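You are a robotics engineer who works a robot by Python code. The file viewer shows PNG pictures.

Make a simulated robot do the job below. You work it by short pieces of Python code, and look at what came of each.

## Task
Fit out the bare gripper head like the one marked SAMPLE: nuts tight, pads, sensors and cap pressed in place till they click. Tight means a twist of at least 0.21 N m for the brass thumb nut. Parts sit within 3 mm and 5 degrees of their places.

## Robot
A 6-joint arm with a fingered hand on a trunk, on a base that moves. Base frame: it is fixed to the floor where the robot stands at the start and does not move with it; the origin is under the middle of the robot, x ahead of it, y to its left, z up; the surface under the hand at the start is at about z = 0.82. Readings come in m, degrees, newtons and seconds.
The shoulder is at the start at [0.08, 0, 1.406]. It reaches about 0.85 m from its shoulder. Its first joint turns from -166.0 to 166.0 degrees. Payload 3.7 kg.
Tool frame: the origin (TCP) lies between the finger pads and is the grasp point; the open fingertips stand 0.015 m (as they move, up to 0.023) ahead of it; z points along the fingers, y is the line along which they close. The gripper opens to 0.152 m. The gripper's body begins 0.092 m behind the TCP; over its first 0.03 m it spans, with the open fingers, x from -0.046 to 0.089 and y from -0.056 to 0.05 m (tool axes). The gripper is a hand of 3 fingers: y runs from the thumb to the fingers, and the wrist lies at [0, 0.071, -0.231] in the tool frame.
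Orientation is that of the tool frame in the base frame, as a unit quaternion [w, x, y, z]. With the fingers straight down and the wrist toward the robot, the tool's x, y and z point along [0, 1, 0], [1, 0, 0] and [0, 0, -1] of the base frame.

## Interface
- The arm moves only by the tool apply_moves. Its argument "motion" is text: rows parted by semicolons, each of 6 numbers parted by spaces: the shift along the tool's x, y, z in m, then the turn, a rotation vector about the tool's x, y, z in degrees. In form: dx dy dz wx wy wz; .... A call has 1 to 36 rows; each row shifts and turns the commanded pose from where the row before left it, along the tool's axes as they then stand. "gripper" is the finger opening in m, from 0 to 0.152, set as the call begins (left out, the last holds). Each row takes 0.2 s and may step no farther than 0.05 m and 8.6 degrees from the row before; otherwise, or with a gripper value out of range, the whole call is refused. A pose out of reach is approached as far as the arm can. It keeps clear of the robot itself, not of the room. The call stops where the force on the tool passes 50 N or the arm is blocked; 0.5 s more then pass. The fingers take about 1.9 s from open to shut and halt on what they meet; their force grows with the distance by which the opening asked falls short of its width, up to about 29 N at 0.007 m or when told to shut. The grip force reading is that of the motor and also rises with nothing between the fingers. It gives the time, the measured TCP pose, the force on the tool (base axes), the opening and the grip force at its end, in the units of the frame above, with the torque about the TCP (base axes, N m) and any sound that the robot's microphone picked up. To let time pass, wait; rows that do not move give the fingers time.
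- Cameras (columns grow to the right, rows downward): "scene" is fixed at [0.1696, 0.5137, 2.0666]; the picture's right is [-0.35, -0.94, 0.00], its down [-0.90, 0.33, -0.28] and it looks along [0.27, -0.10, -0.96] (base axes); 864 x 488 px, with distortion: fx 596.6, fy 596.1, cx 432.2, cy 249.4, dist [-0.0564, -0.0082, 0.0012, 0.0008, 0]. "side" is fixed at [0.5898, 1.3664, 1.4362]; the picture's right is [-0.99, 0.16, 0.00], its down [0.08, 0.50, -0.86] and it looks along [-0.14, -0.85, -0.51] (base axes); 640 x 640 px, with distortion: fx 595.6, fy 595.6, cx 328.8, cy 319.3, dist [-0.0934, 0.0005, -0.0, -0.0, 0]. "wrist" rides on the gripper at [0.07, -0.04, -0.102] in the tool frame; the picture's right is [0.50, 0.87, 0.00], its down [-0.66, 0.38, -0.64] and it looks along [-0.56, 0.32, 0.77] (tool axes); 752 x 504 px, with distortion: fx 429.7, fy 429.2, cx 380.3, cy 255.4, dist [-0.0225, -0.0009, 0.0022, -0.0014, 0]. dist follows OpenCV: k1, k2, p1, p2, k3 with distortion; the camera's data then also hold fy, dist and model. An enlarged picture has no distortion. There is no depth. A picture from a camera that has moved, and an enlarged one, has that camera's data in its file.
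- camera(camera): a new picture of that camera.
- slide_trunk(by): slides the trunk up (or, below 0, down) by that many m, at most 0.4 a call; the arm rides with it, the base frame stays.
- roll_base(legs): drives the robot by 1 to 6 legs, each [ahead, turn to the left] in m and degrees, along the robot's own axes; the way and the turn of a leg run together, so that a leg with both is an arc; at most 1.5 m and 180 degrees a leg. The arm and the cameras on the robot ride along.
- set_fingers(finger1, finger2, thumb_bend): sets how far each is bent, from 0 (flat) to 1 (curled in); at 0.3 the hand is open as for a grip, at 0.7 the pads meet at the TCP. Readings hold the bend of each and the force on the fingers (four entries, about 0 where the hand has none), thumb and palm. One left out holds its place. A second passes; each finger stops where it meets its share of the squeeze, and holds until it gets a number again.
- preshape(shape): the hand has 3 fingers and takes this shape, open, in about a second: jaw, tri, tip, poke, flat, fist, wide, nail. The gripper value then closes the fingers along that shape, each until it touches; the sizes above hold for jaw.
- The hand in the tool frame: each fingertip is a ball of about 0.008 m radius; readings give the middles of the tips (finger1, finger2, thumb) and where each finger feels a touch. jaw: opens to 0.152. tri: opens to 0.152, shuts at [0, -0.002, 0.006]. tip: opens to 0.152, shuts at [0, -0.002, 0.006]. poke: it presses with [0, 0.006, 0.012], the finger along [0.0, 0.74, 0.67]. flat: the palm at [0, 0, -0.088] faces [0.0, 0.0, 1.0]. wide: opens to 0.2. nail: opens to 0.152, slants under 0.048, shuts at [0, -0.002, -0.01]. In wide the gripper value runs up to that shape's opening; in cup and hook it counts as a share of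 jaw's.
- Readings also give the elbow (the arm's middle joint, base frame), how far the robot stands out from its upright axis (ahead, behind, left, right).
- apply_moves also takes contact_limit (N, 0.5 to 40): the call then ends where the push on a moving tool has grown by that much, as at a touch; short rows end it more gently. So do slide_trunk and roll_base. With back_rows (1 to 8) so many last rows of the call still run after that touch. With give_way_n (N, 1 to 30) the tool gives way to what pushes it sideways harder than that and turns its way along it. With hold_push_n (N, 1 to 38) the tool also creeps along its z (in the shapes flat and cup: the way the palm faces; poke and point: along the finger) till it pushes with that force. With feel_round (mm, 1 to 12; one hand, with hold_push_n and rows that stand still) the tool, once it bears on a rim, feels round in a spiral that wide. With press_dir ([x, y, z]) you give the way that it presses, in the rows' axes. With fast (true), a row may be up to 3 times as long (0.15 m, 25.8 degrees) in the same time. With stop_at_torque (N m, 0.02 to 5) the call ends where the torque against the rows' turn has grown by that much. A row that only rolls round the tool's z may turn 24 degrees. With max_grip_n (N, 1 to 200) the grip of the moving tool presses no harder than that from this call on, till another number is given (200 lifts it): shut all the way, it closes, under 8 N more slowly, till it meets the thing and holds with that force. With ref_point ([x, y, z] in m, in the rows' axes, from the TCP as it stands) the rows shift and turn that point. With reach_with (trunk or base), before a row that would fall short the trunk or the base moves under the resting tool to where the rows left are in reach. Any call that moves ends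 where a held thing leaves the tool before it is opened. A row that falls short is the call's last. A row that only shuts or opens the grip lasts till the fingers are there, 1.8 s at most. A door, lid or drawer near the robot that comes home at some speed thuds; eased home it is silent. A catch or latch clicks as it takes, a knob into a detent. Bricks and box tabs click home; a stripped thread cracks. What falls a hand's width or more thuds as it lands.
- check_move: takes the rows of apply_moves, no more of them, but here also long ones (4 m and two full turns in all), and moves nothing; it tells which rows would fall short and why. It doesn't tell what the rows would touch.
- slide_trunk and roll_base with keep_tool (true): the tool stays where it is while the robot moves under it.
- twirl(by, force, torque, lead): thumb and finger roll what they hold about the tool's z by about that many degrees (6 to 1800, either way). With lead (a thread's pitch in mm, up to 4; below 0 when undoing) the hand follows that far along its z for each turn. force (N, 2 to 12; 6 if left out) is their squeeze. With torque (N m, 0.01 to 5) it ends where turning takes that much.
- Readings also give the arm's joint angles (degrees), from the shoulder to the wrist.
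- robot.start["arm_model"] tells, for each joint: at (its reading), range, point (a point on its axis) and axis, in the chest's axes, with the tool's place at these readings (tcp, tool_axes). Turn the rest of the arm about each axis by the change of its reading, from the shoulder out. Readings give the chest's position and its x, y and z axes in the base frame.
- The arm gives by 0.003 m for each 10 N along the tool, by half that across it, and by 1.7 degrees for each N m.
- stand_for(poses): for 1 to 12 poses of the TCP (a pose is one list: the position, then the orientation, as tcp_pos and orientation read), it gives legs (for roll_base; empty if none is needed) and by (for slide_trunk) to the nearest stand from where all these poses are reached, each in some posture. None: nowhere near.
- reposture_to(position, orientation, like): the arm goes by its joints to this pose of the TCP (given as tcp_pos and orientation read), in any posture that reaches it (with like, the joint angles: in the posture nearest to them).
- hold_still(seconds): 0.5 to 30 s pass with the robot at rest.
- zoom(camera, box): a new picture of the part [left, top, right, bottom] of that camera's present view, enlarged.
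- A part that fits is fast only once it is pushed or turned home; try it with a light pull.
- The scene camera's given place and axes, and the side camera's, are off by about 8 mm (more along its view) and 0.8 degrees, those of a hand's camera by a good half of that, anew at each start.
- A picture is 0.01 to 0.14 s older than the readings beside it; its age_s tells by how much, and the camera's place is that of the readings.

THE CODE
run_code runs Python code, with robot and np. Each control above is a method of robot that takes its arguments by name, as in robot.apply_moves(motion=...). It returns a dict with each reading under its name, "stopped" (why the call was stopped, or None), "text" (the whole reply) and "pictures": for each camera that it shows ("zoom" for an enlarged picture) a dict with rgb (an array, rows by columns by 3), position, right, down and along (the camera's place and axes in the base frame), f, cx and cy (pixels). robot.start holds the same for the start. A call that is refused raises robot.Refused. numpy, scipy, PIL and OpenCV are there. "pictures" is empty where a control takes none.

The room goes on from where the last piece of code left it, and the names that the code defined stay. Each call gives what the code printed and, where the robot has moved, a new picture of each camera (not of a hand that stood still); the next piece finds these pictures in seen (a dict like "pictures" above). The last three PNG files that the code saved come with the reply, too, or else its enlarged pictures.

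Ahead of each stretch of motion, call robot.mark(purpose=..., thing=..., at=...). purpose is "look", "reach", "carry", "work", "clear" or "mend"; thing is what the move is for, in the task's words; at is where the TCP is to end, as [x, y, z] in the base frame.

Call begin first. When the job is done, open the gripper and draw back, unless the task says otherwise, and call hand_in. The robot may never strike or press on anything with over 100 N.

Request:
begin()

```text
The code runs in /workdir/runs/start0.
time_s: 0.0
tcp_pos: [0.5458, -0.125, 0.9225]
orientation: [0.0, 0.707, 0.707, 0.0]
ft_force: [-0.2, -0.1, -0.1]
torque: [0.0, 0.02, 0.02]
width: 0.152
finger_force: 0.1
shape: jaw
bend: [0.3, 0.3, 0.3]
finger forces: [0.0, 0.1, 0.1, 0.1, 0.0, 0.1]
fingertips: [[0.0733, 0.0419, 0.0062], [-0.0728, 0.0418, 0.006], [0.0, -0.0842, 0.006]]
joint angles: [13.2, 57.1, 0.0, 19.2, -9.3, -115.2, -14.2]
elbow: [0.3758, -0.069, 1.2459]
trunk travel left (down, up): [-0.766, 0.074]
robot x, y, heading: [-0.0021, -0.002, 0.1]
stands out: [0.673, 0.268, 0.304, 0.304]
chest position: [-0.0004, -0.0005, 1.4054]
chest axes: [[1.0, 0.0, 0.0], [0.0, 1.0, 0.0], [0.0, 0.0, 1.0]]
at 0 s; pictures: scene, wrist, side
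```

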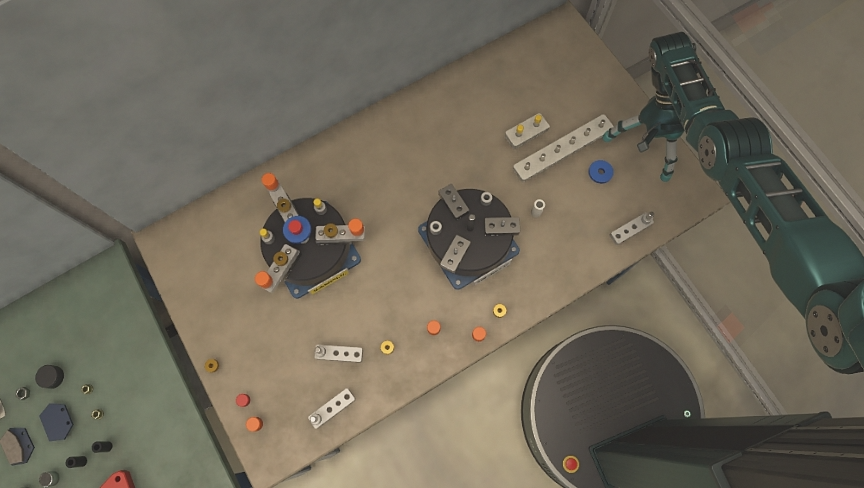

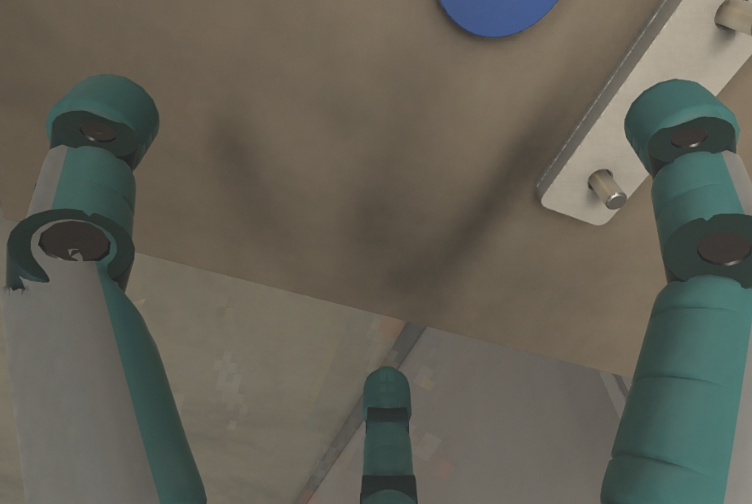

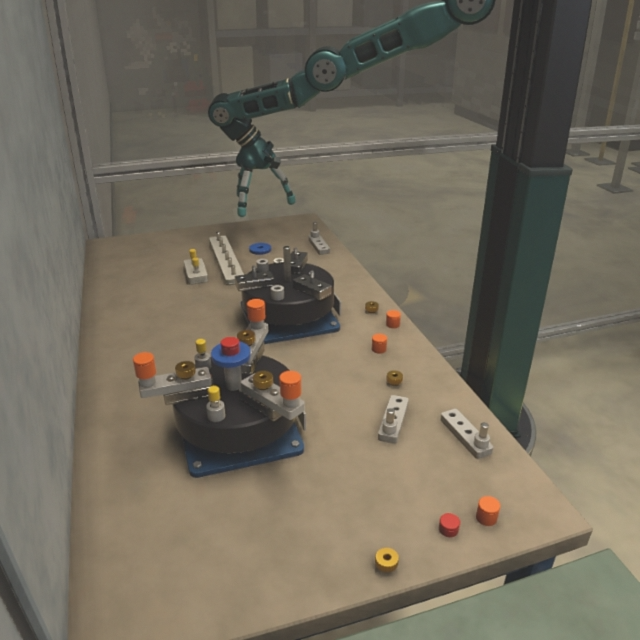

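```python
import json
from PIL import Image
print({k:v for k,v in robot.start.items() if k not in ('pictures',)})
for k,p in robot.start['pictures'].items():
    print(k,{a:b for a,b in p.items() if a!='rgb'})
Z={}
def zm(cam,box,name):
    r=robot.zoom(camera=cam,box=box)
    p=r['pictures']['zoom']
    Z[name]=p
    Image.fromarray(p['rgb']).save(name+'.png')
    print(name,p['rgb'].shape,{a:b for a,b in p.items() if a!='rgb'})
    return p
zm('scene',[240,160,384,304],'sc_sample')
zm('scene',[400,165,550,305],'sc_bare')
zm('side',[115,280,335,490],'sd_sample')
```

```text
{'stopped': None, 'text': 'time_s: 0.0\ntcp_pos: [0.5458, -0.125, 0.9225]\norientation: [0.0, 0.707, 0.707, 0.0]\nft_force: [-0.2, -0.1, -0.1]\ntorque: [0.0, 0.02, 0.02]\nwidth: 0.152\nfinger_force: 0.1\nshape: jaw\nbend: [0.3, 0.3, 0.3]\nfinger forces: [0.0, 0.1, 0.1, 0.1, 0.0, 0.1]\nfingertips: [[0.0733, 0.0419, 0.0062], [-0.0728, 0.0418, 0.006], [0.0, -0.0842, 0.006]]\njoint angles: [13.2, 57.1, 0.0, 19.2, -9.3, -115.2, -14.2]\nelbow: [0.3758, -0.069, 1.2459]\ntrunk travel left (down, up): [-0.766, 0.074]\nrobot x, y, heading: [-0.0021, -0.002, 0.1]\nstands out: [0.673, 0.268, 0.304, 0.304]\nchest position: [-0.0004, -0.0005, 1.4054]\nchest axes: [[1.0, 0.0, 0.0], [0.0, 1.0, 0.0], [0.0, 0.0, 1.0]]', 'time_s': 0.0, 'tcp_pos': [0.5458, -0.125, 0.9225], 'orientation': [0.0, 0.707, 0.707, 0.0], 'ft_force': [-0.2, -0.1, -0.1], 'torque': [0.0, 0.02, 0.02], 'width': 0.152, 'finger_force': 0.1, 'shape': 'jaw', 'bend': [0.3, 0.3, 0.3], 'finger forces': [0.0, 0.1, 0.1, 0.1, 0.0, 0.1], 'fingertips': [[0.0733, 0.0419, 0.0062], [-0.0728, 0.0418, 0.006], [0.0, -0.0842, 0.006]], 'joint angles': [13.2, 57.1, 0.0, 19.2, -9.3, -115.2, -14.2], 'elbow': [0.3758, -0.069, 1.2459], 'trunk travel left (down, up)': [-0.766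, 0.074], 'robot x, y, heading': [-0.0021, -0.002, 0.1], 'stands out': [0.673, 0.268, 0.304, 0.304], 'chest position': [-0.0004, -0.0005, 1.4054], 'chest axes': [[1.0, 0.0, 0.0], [0.0, 1.0, 0.0], [0.0, 0.0, 1.0]], 'arm_model': {'at': [13.21, 57.07, 0.0, 19.15, -9.34, -115.17, -14.19], 'range': [[-164.0, 164.0], [-66.0, 124.0], [0.0, 0.0], [2.0, 147.0], [-164.0, 164.0], [-115.0, 55.0], [-172.0, 172.0]], 'point': [[0.0799, 0.0001, 0.0983], [0.0799, 0.0001, 0.0001], [0.1636, -0.0196, -0.0556], [0.3774, -0.0698, -0.156], [0.4484, -0.0865, -0.21], [0.6167, -0.126, -0.2524], [0.5717, -0.126, -0.306]], 'axis': [[0.0, 0.0, -1.0], [-0.2286, -0.9735, 0.0], [0.0, 0.0, 0.0], [-0.2286, -0.9735, 0.0], [0.9455, -0.222, -0.2381], [-0.1879, -0.9694, 0.1577], [-0.6427, -0.0001, -0.7661]], 'slides': [False, False, False, False, False, False, False], 'tcp': [0.546, -0.126, -0.483], 'tool_axes': [[0.0001, 1.0, -0.0001], [1.0, -0.0001, 0.0001], [0.0001, -0.0001, -1.0]]}}
scene {'position': array([0.1696, 0.5137, 2.0666]), 'right': array([-0.3468, -0.938 ,  0.    ]), 'down': array([-0.8994,  0.3325, -0.2837]), 'along': array([ 0.2661, -0.0984, -0.9589]), 'f': 596.6, 'cx': 432.2, 'cy': 249.4, 'fy': 596.1, 'dist': array([-0.0564, -0.0082,  0.0012,  0.0008,  0.    ]), 'model': 'radial', 'age_s': 0.079}
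wrist {'position': array([ 0.5059, -0.0574,  1.0247]), 'right': array([ 0.8666,  0.4991, -0.0012]), 'down': array([ 0.3828, -0.6632,  0.6431]), 'along': array([ 0.3202, -0.5578, -0.7658]), 'f': 429.7, 'cx': 380.3, 'cy': 255.4, 'fy': 429.2, 'dist': array([-0.0225, -0.0009,  0.0022, -0.0014,  0.    ]), 'model': 'radial', 'age_s': 0.027}
side {'position': array([0.5898, 1.3664, 1.4362]), 'right': array([-0.9869,  0.1612,  0.    ]), 'down': array([ 0.082 ,  0.5022, -0.8608]), 'along': array([-0.1388, -0.8496, -0.5089]), 'f': 595.6, 'cx': 328.8, 'cy': 319.3, 'fy': 595.6, 'dist': array([-0.0934,  0.0005, -0.    , -0.    ,  0.    ]), 'model': 'radial', 'age_s': 0.107}
sc_sample (486, 864, 3) {'position': array([0.1696, 0.5137, 2.0666]), 'right': array([-0.3468, -0.938 ,  0.    ]), 'down': array([-0.8994,  0.3325, -0.2837]), 'along': array([ 0.2661, -0.0984, -0.9589]), 'f': 1998.1, 'cx': 837.3, 'cy': 302.4, 'age_s': 0.079}
sc_bare (486, 864, 3) {'position': array([0.1696, 0.5137, 2.0666]), 'right': array([-0.3468, -0.938 ,  0.    ]), 'down': array([-0.8994,  0.3325, -0.2837]), 'along': array([ 0.2661, -0.0984, -0.9589]), 'f': 2065.9, 'cx': 283.2, 'cy': 293.4, 'age_s': 0.079}
sd_sample (640, 640, 3) {'position': array([0.5898, 1.3664, 1.4362]), 'right': array([-0.9869,  0.1612,  0.    ]), 'down': array([ 0.082 ,  0.5022, -0.8608]), 'along': array([-0.1388, -0.8496, -0.5089]), 'f': 1697.8, 'cx': 622.0, 'cy': 128.3, 'age_s': 0.107}
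at 0 s; pictures: sc_sample.png, sc_bare.png, sd_sample.png
```

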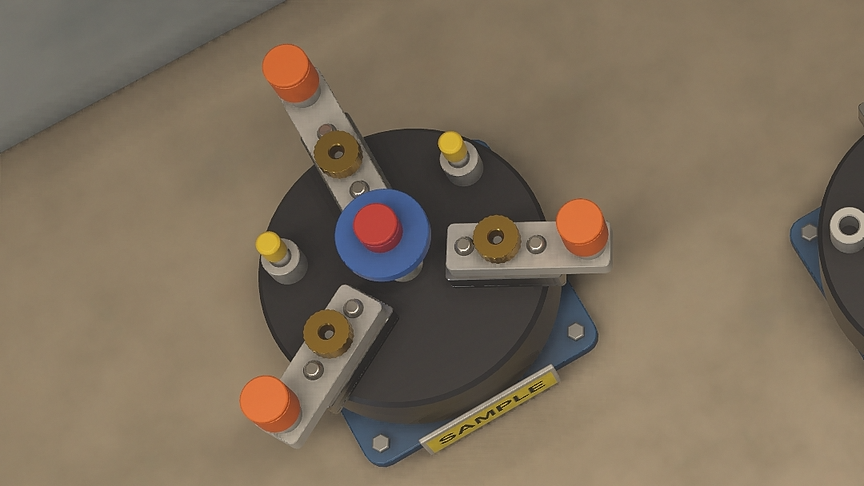

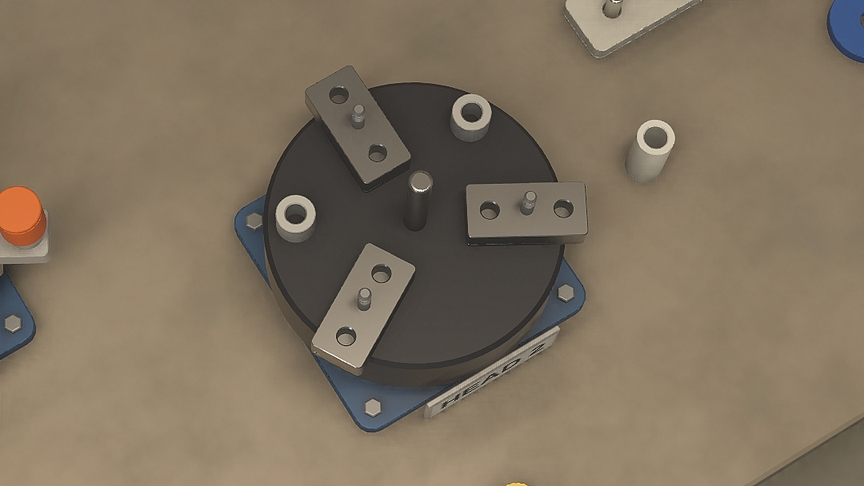

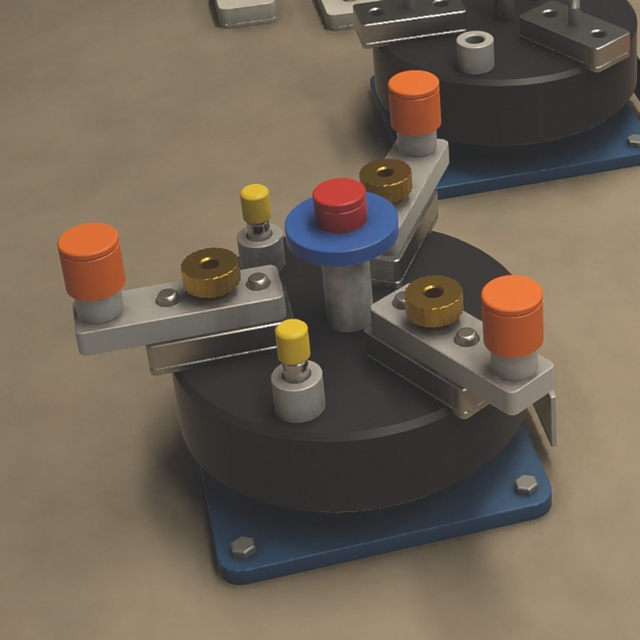

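```python
zm('scene',[490,100,670,220],'sc_rack')
zm('side',[175,210,345,345],'sd_bare')
zm('side',[345,280,525,480],'sd_loose')
```

```text
sc_rack (486, 864, 3) {'position': array([0.1696, 0.5137, 2.0666]), 'right': array([-0.3468, -0.938 ,  0.    ]), 'down': array([-0.8994,  0.3325, -0.2837]), 'along': array([ 0.2661, -0.0984, -0.9589]), 'f': 2373.8, 'cx': -162.3, 'cy': 603.3, 'age_s': 0.079}
sd_bare (640, 640, 3) {'position': array([0.5898, 1.3664, 1.4362]), 'right': array([-0.9869,  0.1612,  0.    ]), 'down': array([ 0.082 ,  0.5022, -0.8608]), 'along': array([-0.1388, -0.8496, -0.5089]), 'f': 2221.4, 'cx': 579.2, 'cy': 477.5, 'age_s': 0.107}
sd_loose (640, 640, 3) {'position': array([0.5898, 1.3664, 1.4362]), 'right': array([-0.9869,  0.1612,  0.    ]), 'down': array([ 0.082 ,  0.5022, -0.8608]), 'along': array([-0.1388, -0.8496, -0.5089]), 'f': 1875.2, 'cx': -20.0, 'cy': 125.0, 'age_s': 0.107}
at 0 s; pictures: sc_rack.png, sd_bare.png, sd_loose.png
```

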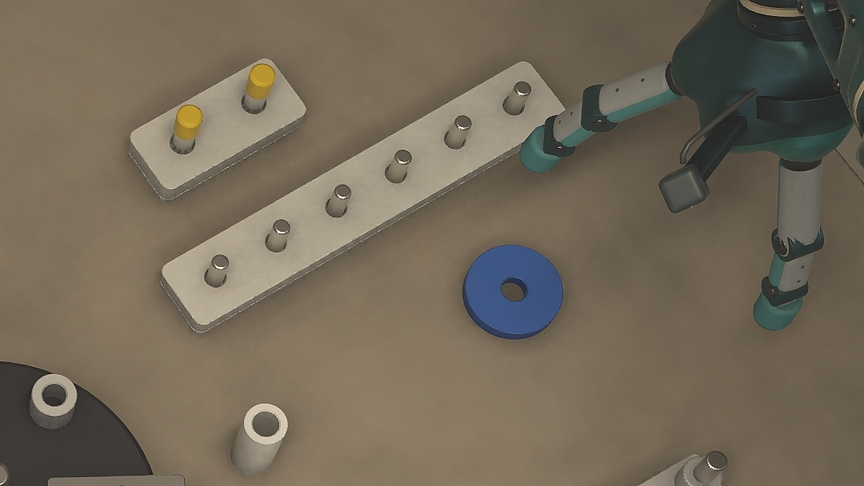

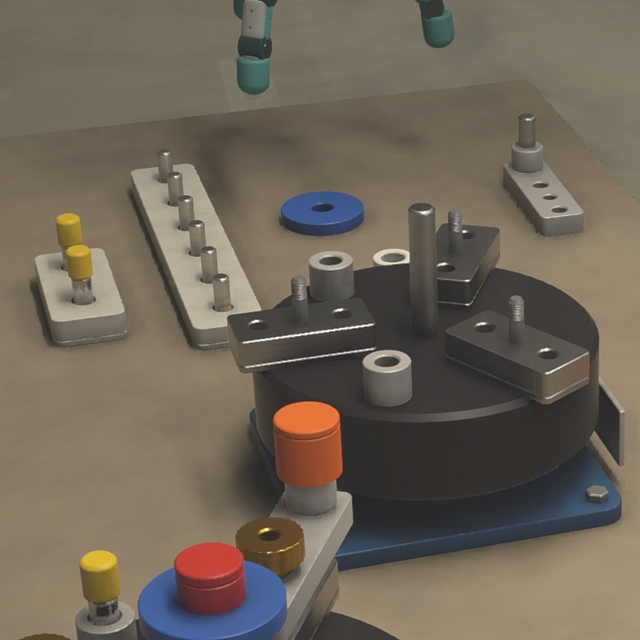

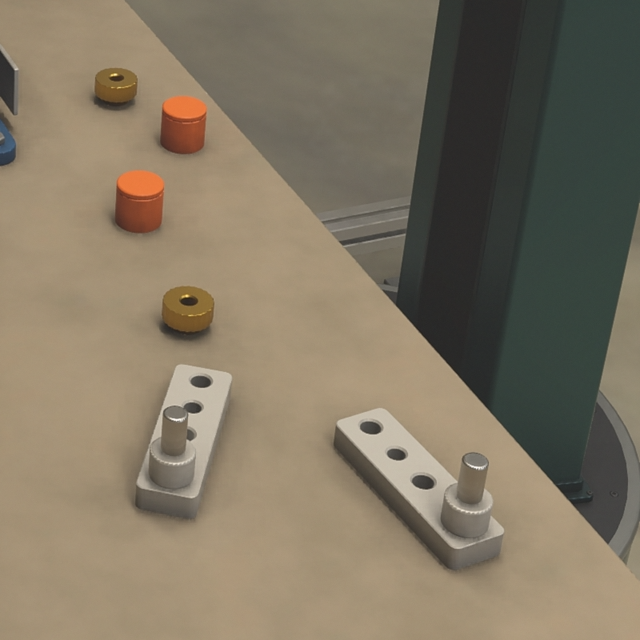

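```python
zm('scene',[290,290,520,440],'sc_loose')
zm('scene',[170,340,370,450],'sc_loose2')
zm('side',[355,470,525,600],'sd_loose2')
```

```text
sc_loose (486, 864, 3) {'position': array([0.1696, 0.5137, 2.0666]), 'right': array([-0.3468, -0.938 ,  0.    ]), 'down': array([-0.8994,  0.3325, -0.2837]), 'along': array([ 0.2661, -0.0984, -0.9589]), 'f': 1912.4, 'cx': 520.5, 'cy': -130.3, 'age_s': 0.079}
sc_loose2 (486, 864, 3) {'position': array([0.1696, 0.5137, 2.0666]), 'right': array([-0.3468, -0.938 ,  0.    ]), 'down': array([-0.8994,  0.3325, -0.2837]), 'along': array([ 0.2661, -0.0984, -0.9589]), 'f': 2514.3, 'cx': 1126.5, 'cy': -378.8, 'age_s': 0.079}
sd_loose2 (640, 640, 3) {'position': array([0.5898, 1.3664, 1.4362]), 'right': array([-0.9869,  0.1612,  0.    ]), 'down': array([ 0.082 ,  0.5022, -0.8608]), 'along': array([-0.1388, -0.8496, -0.5089]), 'f': 2159.0, 'cx': -95.7, 'cy': -481.1, 'age_s': 0.107}
at 0 s; pictures: sc_loose.png, sc_loose2.png, sd_loose2.png
```

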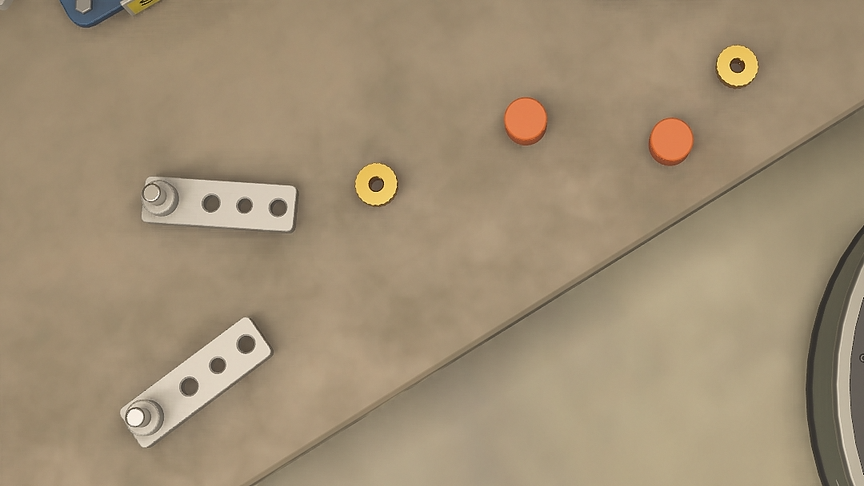

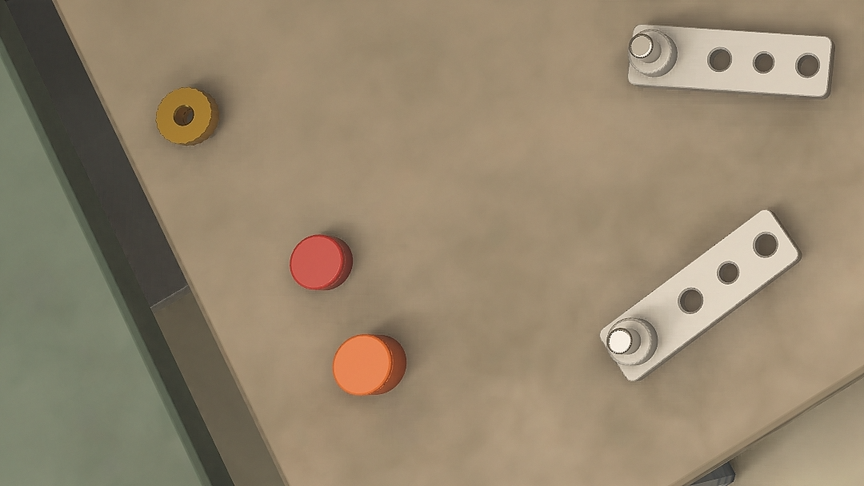

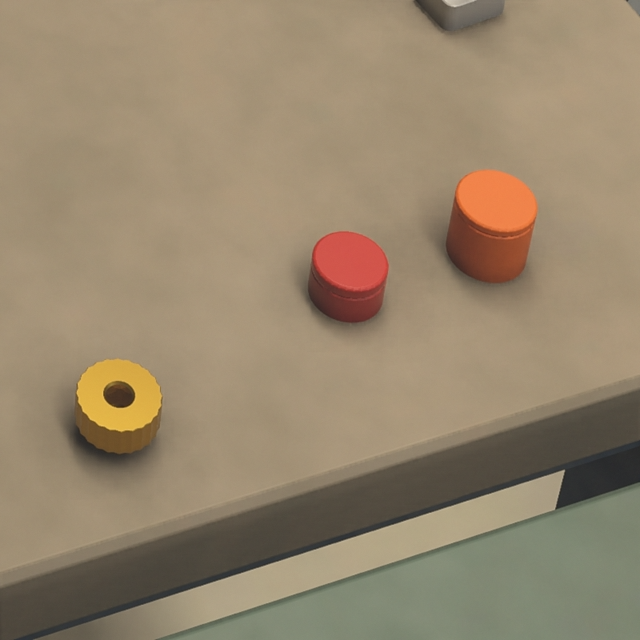

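```python
def zm(cam,box,name,save=True):
    r=robot.zoom(camera=cam,box=[float(b) for b in box])
    p=r['pictures']['zoom']
    p['cam']=cam
    Z[name]=p
    if save: Image.fromarray(p['rgb']).save(name+'.png')
    return p
zm('scene',[400,178,544,259],'sc_b1')
zm('scene',[400,218,544,299],'sc_b2')
zm('side',[232,235,339,342],'sd_b1')
for n in ['sc_b1','sc_b2','sd_b1']: print(Z[n]['f'],Z[n]['cx'],Z[n]['cy'])
```

```text
3569.6 193.1 428.7
3573.4 192.9 188.5
3548.0 579.3 504.4
at 0 s; pictures: sc_b1.png, sc_b2.png, sd_b1.png
```

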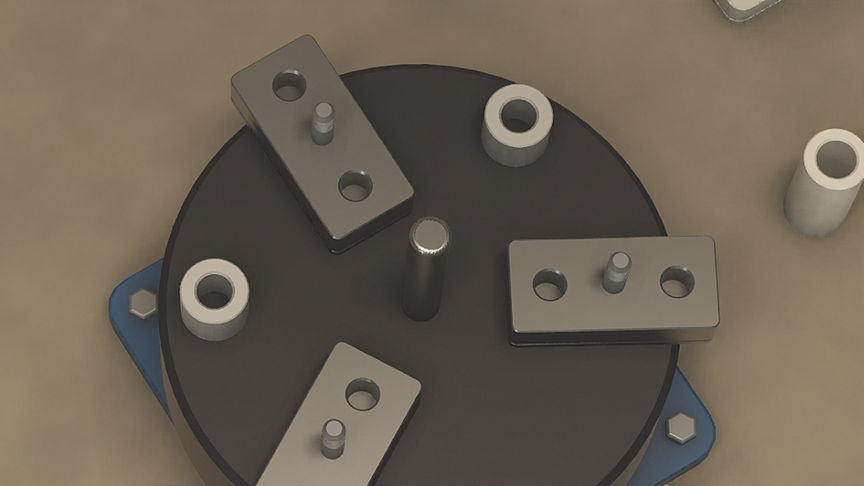

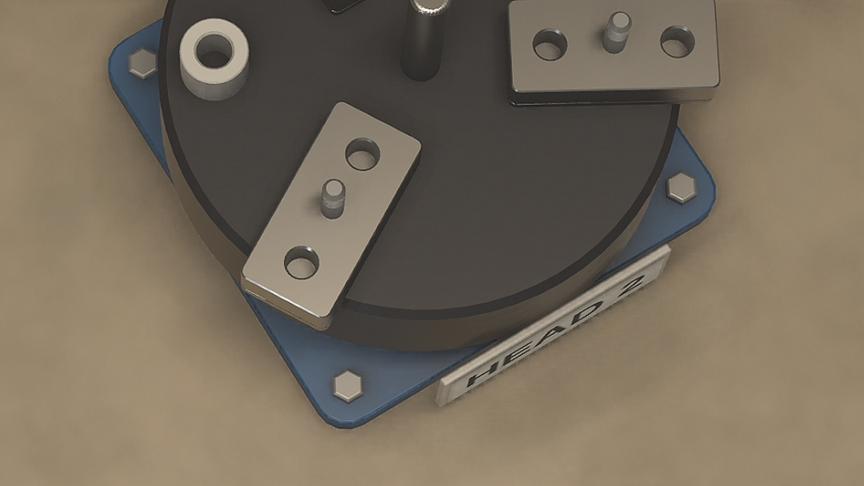

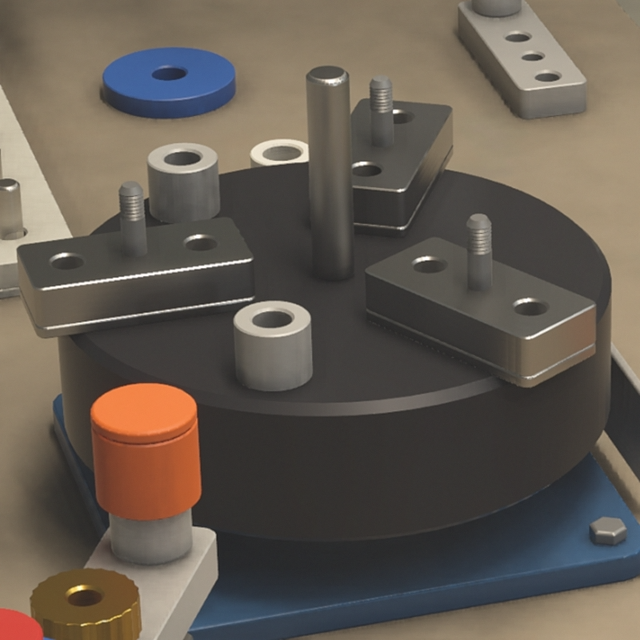

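```python
zm('scene',[570,110,714,191],'sc_hand')
zm('side',[210,130,317,237],'sd_hand')
zm('side',[175,205,282,312],'sd_rack')
```

```text
at 0 s; pictures: sc_hand.png, sd_hand.png, sd_rack.png
```

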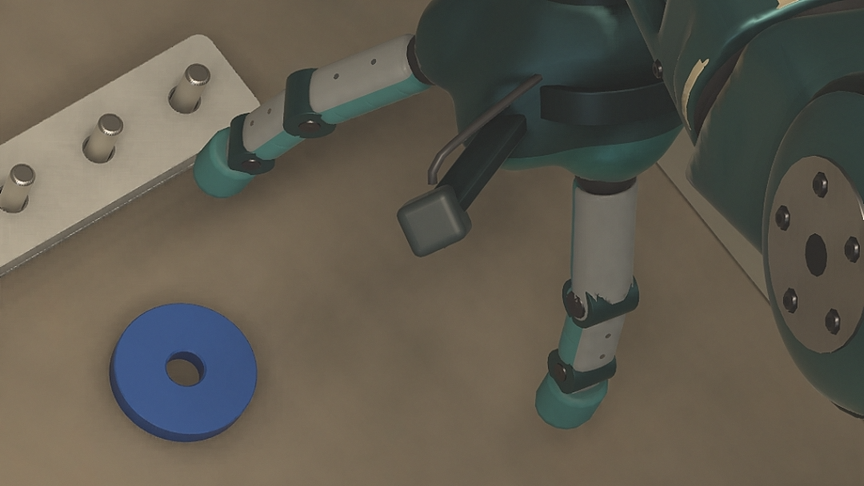

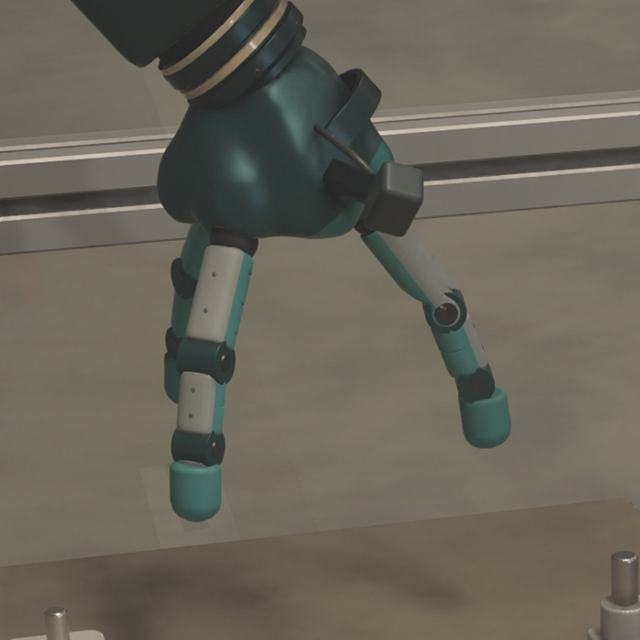

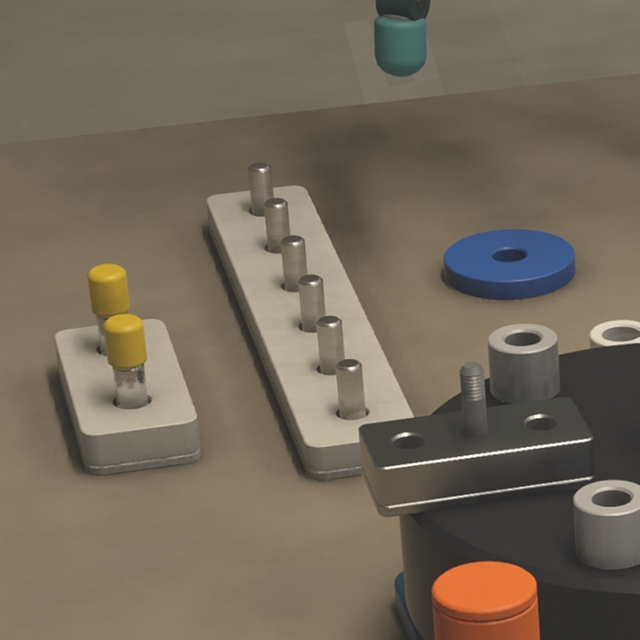

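```python
import cv2
from scipy.spatial.transform import Rotation as Rot
from scipy.optimize import least_squares
np.set_printoptions(precision=4,suppress=True,linewidth=160)
def camR(p):
    R=np.array([p['right'],p['down'],p['along']]).T
    u,s,vt=np.linalg.svd(R); return u@vt
def norm_xy(p,uv):
    uv=np.array(uv,float)
    if 'dist' in p and p.get('dist') is not None:
        K=np.array([[p['f'],0,p['cx']],[0,p.get('fy',p['f']),p['cy']],[0,0,1]])
        return cv2.undistortPoints(uv.reshape(1,1,2),K,np.array(p['dist'])).ravel()
    return np.array([(uv[0]-p['cx'])/p['f'],(uv[1]-p['cy'])/p['f']])
def ray0(p,uv):
    n=norm_xy(p,uv); d=camR(p)@np.array([n[0],n[1],1]); return np.array(p['position']),d/np.linalg.norm(d)
def tri(rays):
    A=np.zeros((3,3));b=np.zeros(3)
    for o,d in rays:
        M=np.eye(3)-np.outer(d,d);A+=M;b+=M@o
    X=np.linalg.solve(A,b)
    return X,[np.linalg.norm(np.cross(X-o,d)) for o,d in rays]
OBS={
'A_out':[('sc_b1',289,85),('sd_b1',66,261)],
'A_in':[('sc_b1',355,185),('sd_b1',200,242)],
'A_stud':[('sc_b1',323,111),('sd_b1',131,186)],
'B_in':[('sc_b1',549.5,284.5),('sd_b1',366,170)],
'B_out':[('sc_b1',677,281.5),('sd_b1',399,116)],
'B_stud':[('sc_b1',619,261),('sd_b1',381,80)],
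'C_in':[('sc_b1',362.5,394),('sd_b1',429,264)],
'C_out':[('sc_b2',301,262),('sd_b1',530,307)],
'C_stud':[('sc_b1',334,428),('sd_b1',479,219)],
'S1':[('sc_b1',518,115),('sd_b1',182,157)],
'S2':[('sc_b1',214,290),('sd_b1',272,318)],
'post':[('sc_b1',430,235),('sd_b1',328,74)],
'spacer':[('sc_b1',836,159),('sd_b1',281,153)],
'disc':[('sc_hand',185,368),('sd_b1',169,72)],
'bolt':[('sc_b2',347,385),('sd_b1',608,526)],
'd1':[('sc_hand',197,74),('sd_rack',260,167)],
'd2':[('sc_hand',110,124),('sd_rack',276,202)],
'd3':[('sc_hand',22,174),('sd_rack',293,240)],
'd4':[('sc_rack',343,191),('sd_rack',311,280)],
'd5':[('sc_rack',282,226),('sd_rack',330,321)],
'd6':[('sc_rack',220,262),('sd_rack',349,365)],
'sen1':[('sc_rack',262,75),('sd_rack',107,272)],
'sen2':[('sc_rack',189,116),('sd_rack',124,323)],
'nut1':[('sc_loose',737,65),('sd_loose',116,77)],
'nut2':[('sc_loose',376,184),('sd_loose',188,300)],
'nut3':[('sc_loose2',183,115),('sd_loose2',119,394)],
'pad1':[('sc_loose',671,139),('sd_loose',184,108)],
'pad2':[('sc_loose',525,119),('sd_loose',140,185)],
'pad3':[('sc_loose2',362,365),('sd_loose2',496,201)],
'cap':[('sc_loose2',318,262),('sd_loose2',350,261)],
'j2_pin':[('sc_loose2',641,45),('sd_loose',175,412)],
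'j2_h1':[('sc_loose2',808,65),('sd_loose',201,381)],
'j2_h2':[('sc_loose2',763,62),('sd_loose',192,407)],
'j3_pin':[('sc_loose2',619,341),('sd_loose',474,461)],
'j3_h1':[('sc_loose2',765,244),('sd_loose',371,427)],
'j3_h2':[('sc_loose2',728,272),('sd_loose',396,454)],
'j3_h3':[('sc_loose2',690,300),('sd_loose',423,481)],
'sm_cap':[('sc_sample',377,224),('sd_sample',340,192)],
'sm_padA':[('sc_sample',286,66),('sd_sample',89,242)],
'sm_padB':[('sc_sample',580,221),('sd_sample',414,85)],
'sm_padC':[('sc_sample',263,400),('sd_sample',512,295)],
'sm_nutA':[('sc_sample',336,152),('sd_sample',209,264)],
'sm_nutB':[('sc_sample',495,237),('sd_sample',386,173)],
'sm_nutC':[('sc_sample',326,332),('sd_sample',434,293)],
'sm_sen1':[('sc_sample',450,143),('sd_sample',255,191)],
'sm_sen2':[('sc_sample',268,243),('sd_sample',292,328)],
'sm_dAo':[('sc_sample',326,130),('sd_sample',167,294)],
'sm_dAi':[('sc_sample',359,188),('sd_sample',259,278)],
'sm_dCo':[('sc_sample',312,369),('sd_sample',467,334)],
'f1':[('sc_hand',221,171),('sd_hand',195,498)],
'th':[('sc_hand',567,402),('sd_hand',486,425)],
}
for k,v in OBS.items():
    X,e=tri([ray0(Z[n],(u,w)) for n,u,w in v]); print(k,X,np.round(e[0]*1000,1))
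def Rq(q): return Rot.from_quat([q[1],q[2],q[3],q[0]]).as_matrix()
s=robot.start
print([np.array(s['tcp_pos'])+Rq(s['orientation'])@np.array(t) for t in s['fingertips']])
```

```text
A_out [0.59   0.3227 0.9198] 2.2
A_in [0.547  0.3148 0.9197] 3.2
A_stud [0.5678 0.3194 0.9436] 2.8
B_in [0.4888 0.2664 0.9194] 5.1
B_out [0.4735 0.2262 0.9207] 6.0
B_stud [0.4811 0.2471 0.9439] 5.4
C_in [0.4756 0.3395 0.9184] 4.3
C_out [0.4477 0.3722 0.9171] 4.5
C_stud [0.4615 0.3561 0.9415] 4.5
S1 [0.5495 0.254  0.9228] 4.0
S2 [0.5283 0.3732 0.92  ] 3.0
post [0.5033 0.3079 0.9737] 4.3
spacer [0.5098 0.1427 0.871 ] 6.1
disc [ 0.5451 -0.0323  0.8319] 8.1
bolt [0.421  0.3621 0.8274] 5.2
d1 [ 0.6471 -0.0763  0.8606] 7.5
d2 [ 0.6401 -0.0363  0.8602] 6.9
d3 [0.6331 0.0036 0.8593] 6.5
d4 [0.6262 0.0429 0.858 ] 6.1
d5 [0.619  0.083  0.8575] 5.7
d6 [0.612  0.1234 0.8564] 5.0
sen1 [0.7026 0.0626 0.8751] 4.4
sen2 [0.6942 0.1103 0.874 ] 3.9
nut1 [0.3316 0.3029 0.8304] 7.3
nut2 [0.3439 0.5489 0.8243] 4.5
nut3 [0.4414 0.908  0.8119] 0.2
pad1 [0.3009 0.3621 0.8373] 7.2
pad2 [0.3475 0.4449 0.8353] 5.4
pad3 [0.2919 0.856  0.8221] 4.0
cap [0.348  0.8654 0.8112] 2.5
j2_pin [0.3852 0.6814 0.8568] 2.7
j2_h1 [0.3529 0.6131 0.8187] 4.1
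j2_h2 [0.3625 0.6332 0.8185] 3.5
j3_pin [0.2567 0.7333 0.8529] 5.2
j3_h1 [0.2777 0.6604 0.8166] 5.6
j3_h2 [0.2717 0.6813 0.8155] 5.4
j3_h3 [0.2656 0.7025 0.8153] 5.5
sm_cap [0.6119 0.6341 0.973 ] 2.2
sm_padA [0.73   0.6569 0.9699] 4.9
sm_padB [0.571  0.524  0.9713] 0.3
sm_padC [0.5354 0.7254 0.9662] 1.7
sm_nutA [0.6776 0.6472 0.9446] 4.1
sm_nutB [0.5895 0.5742 0.9455] 0.9
sm_nutC [0.5702 0.6845 0.942 ] 1.8
sm_sen1 [0.6578 0.5815 0.9448] 2.6
sm_sen2 [0.6373 0.7015 0.9408] 3.6
sm_dAo [0.6996 0.6506 0.9311] 4.1
sm_dAi [0.6556 0.6424 0.9305] 3.0
sm_dCo [0.5562 0.7007 0.9274] 1.6
f1 [ 0.5838 -0.0374  0.9227] 7.1
th [ 0.4563 -0.1132  0.9219] 10.0
[array([ 0.5877, -0.0517,  0.9163]), array([ 0.5876, -0.1978,  0.9165]), array([ 0.4616, -0.125 ,  0.9165])]
at 0 s; pictures: none, as the robot has not moved
```

```python
AM=robot.start['arm_model']
q0=np.array(AM['at']); PT=np.array(AM['point']); AX=np.array(AM['axis']); RG=np.array(AM['range'])
tcp0=np.array(AM['tcp']); TA=np.array(AM['tool_axes']).T
ACT=[0,1,3,4,5,6]
def fk(q,full=False):
    R=np.eye(3);t=np.zeros(3);pts=[]
    for i in range(7):
        pts.append(R@PT[i]+t)
        if i==2: continue
        a=AX[i]/np.linalg.norm(AX[i])
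        Ri=Rot.from_rotvec(a*np.radians(q[i]-q0[i])).as_matrix()
        t=t+R@(PT[i]-Ri@PT[i]); R=R@Ri
    if full: return R@tcp0+t,R@TA,np.array(pts)
    return R@tcp0+t,R@TA
def Ryaw(yaw):
    # tool z down, tool y heading = yaw (deg) in base
    c,s_=np.cos(np.radians(yaw)),np.sin(np.radians(yaw))
    y=np.array([c,s_,0]);z=np.array([0,0,-1.]);return np.array([np.cross(y,z),y,z]).T
def ik(p,R,chest=(0,0,1.4054,0),seed=None):
    Rc=Rot.from_euler('z',chest[3],degrees=True).as_matrix()
    pl=Rc.T@(np.array(p)-np.array(chest[:3]));Rl=Rc.T@R
    def f(x):
        q=np.zeros(7);q[ACT]=x
        a,b=fk(q); return np.r_[(a-pl)*1000,Rot.from_matrix(b@Rl.T).as_rotvec()*200]
    x0=np.clip(np.array(seed if seed is not None else q0)[ACT],RG[ACT,0]+.01,RG[ACT,1]-.01)
    r=least_squares(f,x0,bounds=(RG[ACT,0],RG[ACT,1]),max_nfev=60)
    q=np.zeros(7);q[ACT]=r.x
    return q,np.linalg.norm(r.fun)
for h in [1.405,1.3,1.22]:
  print('trunk',h)
  for name,p in [('d1',[.647,-.085,.85]),('d6',[.612,.115,.85]),('Aout',[.59,.315,.935]),('Bin',[.49,.26,.935]),('sen1',[.70,.055,.865]),('j1',[.40,-.09,.83])]:
    out=[]
    for yaw in range(0,360,30):
        best=None
        for s7 in (-120,0,120):
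            q,e=ik(p,Ryaw(yaw),(0,0,h,0),[0,50,0,40,0,-70,s7])
            if best is None or e<best[1]: best=(q,e)
            if e<0.5: break
        out.append(f"{yaw}:"+(f"({best[0][3]:.0f},{best[0][4]:.0f},{best[0][5]:.0f},{best[0][6]:.0f})" if best[1]<1 else '-'))
    print(name,' '.join(out))
```

```text
trunk 1.405
d1 0:- 30:- 60:- 90:- 120:- 150:(27,-25,-38,-140) 180:(32,11,-36,164) 210:- 240:- 270:- 300:- 330:-
d6 0:- 30:- 60:- 90:- 120:- 150:(40,-35,-56,-118) 180:(51,-12,-46,-160) 210:(50,18,-47,152) 240:(36,38,-57,111) 270:- 300:- 330:-
Aout 0:- 30:- 60:- 90:- 120:- 150:- 180:(40,-26,-57,-136) 210:- 240:(42,24,-57,141) 270:- 300:- 330:-
Bin 0:- 30:(5,1,-110,2) 60:- 90:- 120:(65,-41,-105,-89) 150:(78,-37,-91,-116) 180:(87,-24,-78,-144) 210:- 240:(88,21,-76,149) 270:(79,36,-88,120) 300:(67,41,-103,93) 330:(51,36,-115,65)
sen1 0:- 30:- 60:- 90:- 120:- 150:- 180:- 210:- 240:- 270:- 300:- 330:-
j1 0:- 30:- 60:(85,-38,-110,-73) 90:(93,-40,-93,-97) 120:(99,-33,-74,-123) 150:(103,-13,-59,-159) 180:(103,15,-60,157) 210:(99,33,-75,122) 240:(92,40,-94,96) 270:(84,38,-110,72) 300:- 330:-
trunk 1.3
d1 0:- 30:- 60:- 90:(14,-41,-79,-82) 120:(51,-34,-75,-120) 150:(62,-17,-66,-154) 180:(64,7,-64,169) 210:(57,28,-71,134) 240:(38,39,-81,101) 270:- 300:- 330:-
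d6 0:- 30:- 60:- 90:(24,-38,-96,-70) 120:(54,-39,-89,-103) 150:(68,-29,-77,-133) 180:(75,-10,-69,-166) 210:(74,14,-70,159) 240:(66,32,-79,127) 270:(50,40,-92,97) 300:- 330:-
Aout 0:- 30:- 60:- 90:- 120:- 150:(45,-37,-86,-115) 180:(61,-23,-77,-146) 210:- 240:(62,20,-77,150) 270:(47,36,-85,118) 300:- 330:-
Bin 0:- 30:- 60:- 90:- 120:- 150:(91,-39,-106,-128) 180:(99,-23,-96,-152) 210:- 240:(100,20,-95,156) 270:(92,37,-104,131) 300:- 330:-
sen1 0:- 30:- 60:- 90:- 120:- 150:(29,-29,-57,-131) 180:- 210:(36,21,-56,145) 240:- 270:- 300:- 330:-
j1 0:- 30:- 60:- 90:(112,-43,-110,-112) 120:(119,-31,-93,-135) 150:(123,-12,-82,-164) 180:(123,13,-83,163) 210:(119,32,-94,134) 240:(112,43,-110,111) 270:- 300:- 330:-
trunk 1.22
d1 0:- 30:- 60:- 90:(45,-40,-98,-99) 120:(64,-33,-88,-128) 150:(74,-16,-80,-158) 180:(75,6,-78,171) 210:(69,26,-84,141) 240:(55,39,-94,112) 270:(25,39,-100,78) 300:- 330:-
d6 0:- 30:- 60:- 90:(48,-41,-112,-84) 120:(66,-40,-101,-113) 150:(79,-28,-90,-140) 180:(85,-9,-83,-168) 210:(84,13,-84,163) 240:(77,31,-92,135) 270:(63,41,-103,108) 300:(44,40,-114,78) 330:-
Aout 0:- 30:- 60:- 90:- 120:(14,-40,-97,-85) 150:(53,-37,-96,-122) 180:(67,-22,-88,-151) 210:- 240:(68,20,-88,154) 270:(55,36,-95,125) 300:(25,41,-100,92) 330:-
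Bin 0:- 30:- 60:- 90:- 120:- 150:- 180:(104,-24,-108,-157) 210:- 240:(105,21,-107,161) 270:(97,40,-114,140) 300:- 330:-
sen1 0:- 30:- 60:- 90:- 120:- 150:(48,-25,-74,-141) 180:- 210:(53,19,-72,152) 240:(34,35,-77,118) 270:- 300:- 330:-
j1 0:- 30:- 60:- 90:- 120:(130,-33,-109,-145) 150:(134,-12,-101,-168) 180:(134,13,-101,167) 210:(129,34,-109,144) 240:- 270:- 300:- 330:-
at 0 s; pictures: none, as the robot has not moved
```

```python
zm('scene',[570,180,714,261],'sc_j1')
zm('side',[270,190,377,297],'sd_j1')
zm('scene',[490,105,634,186],'sc_rk2')
print(robot.start['pictures']['wrist'].keys())
```

```text
dict_keys(['position', 'right', 'down', 'along', 'f', 'cx', 'cy', 'fy', 'dist', 'model', 'age_s', 'rgb'])
at 0 s; pictures: sc_j1.png, sd_j1.png, sc_rk2.png
```

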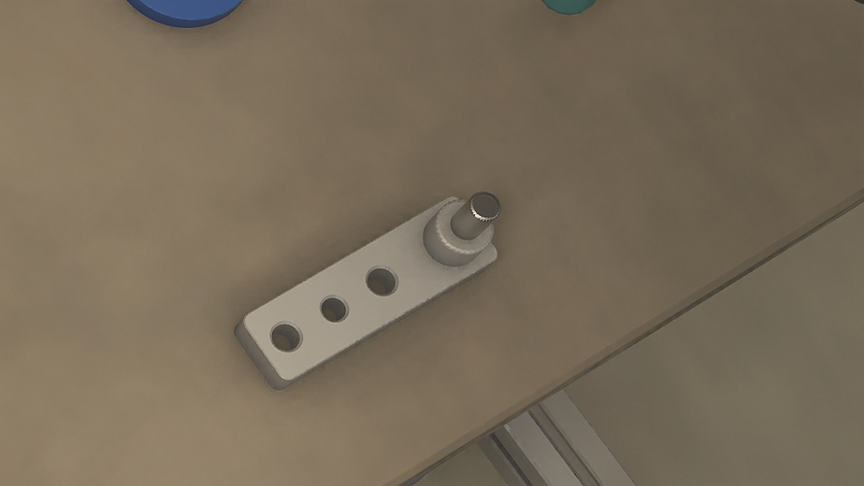

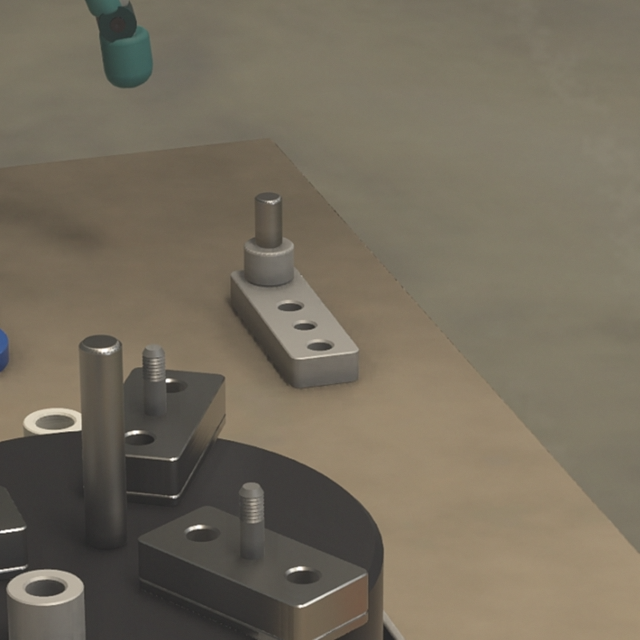

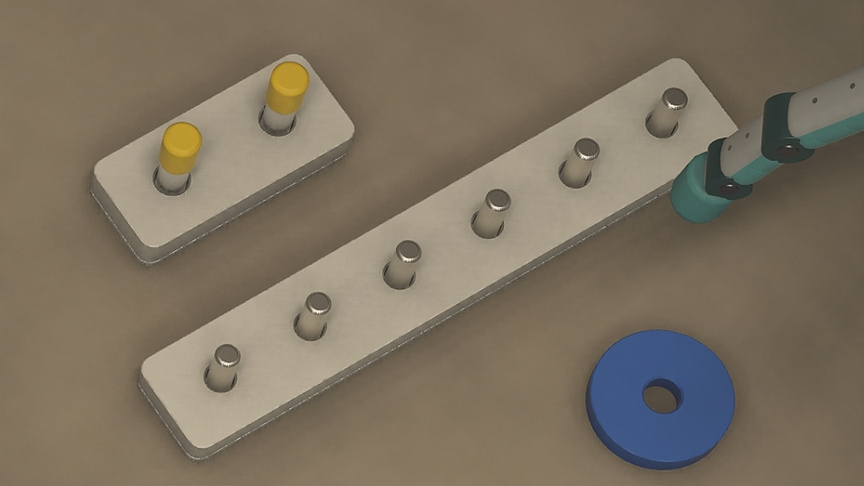

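```python
zm('side',[128,325,235,432],'sd_s1')
zm('side',[205,325,312,432],'sd_s2')
zm('wrist',[540,130,680,240],'wr0_d1')
```

```text
at 0 s; pictures: sd_s1.png, sd_s2.png, wr0_d1.png
```

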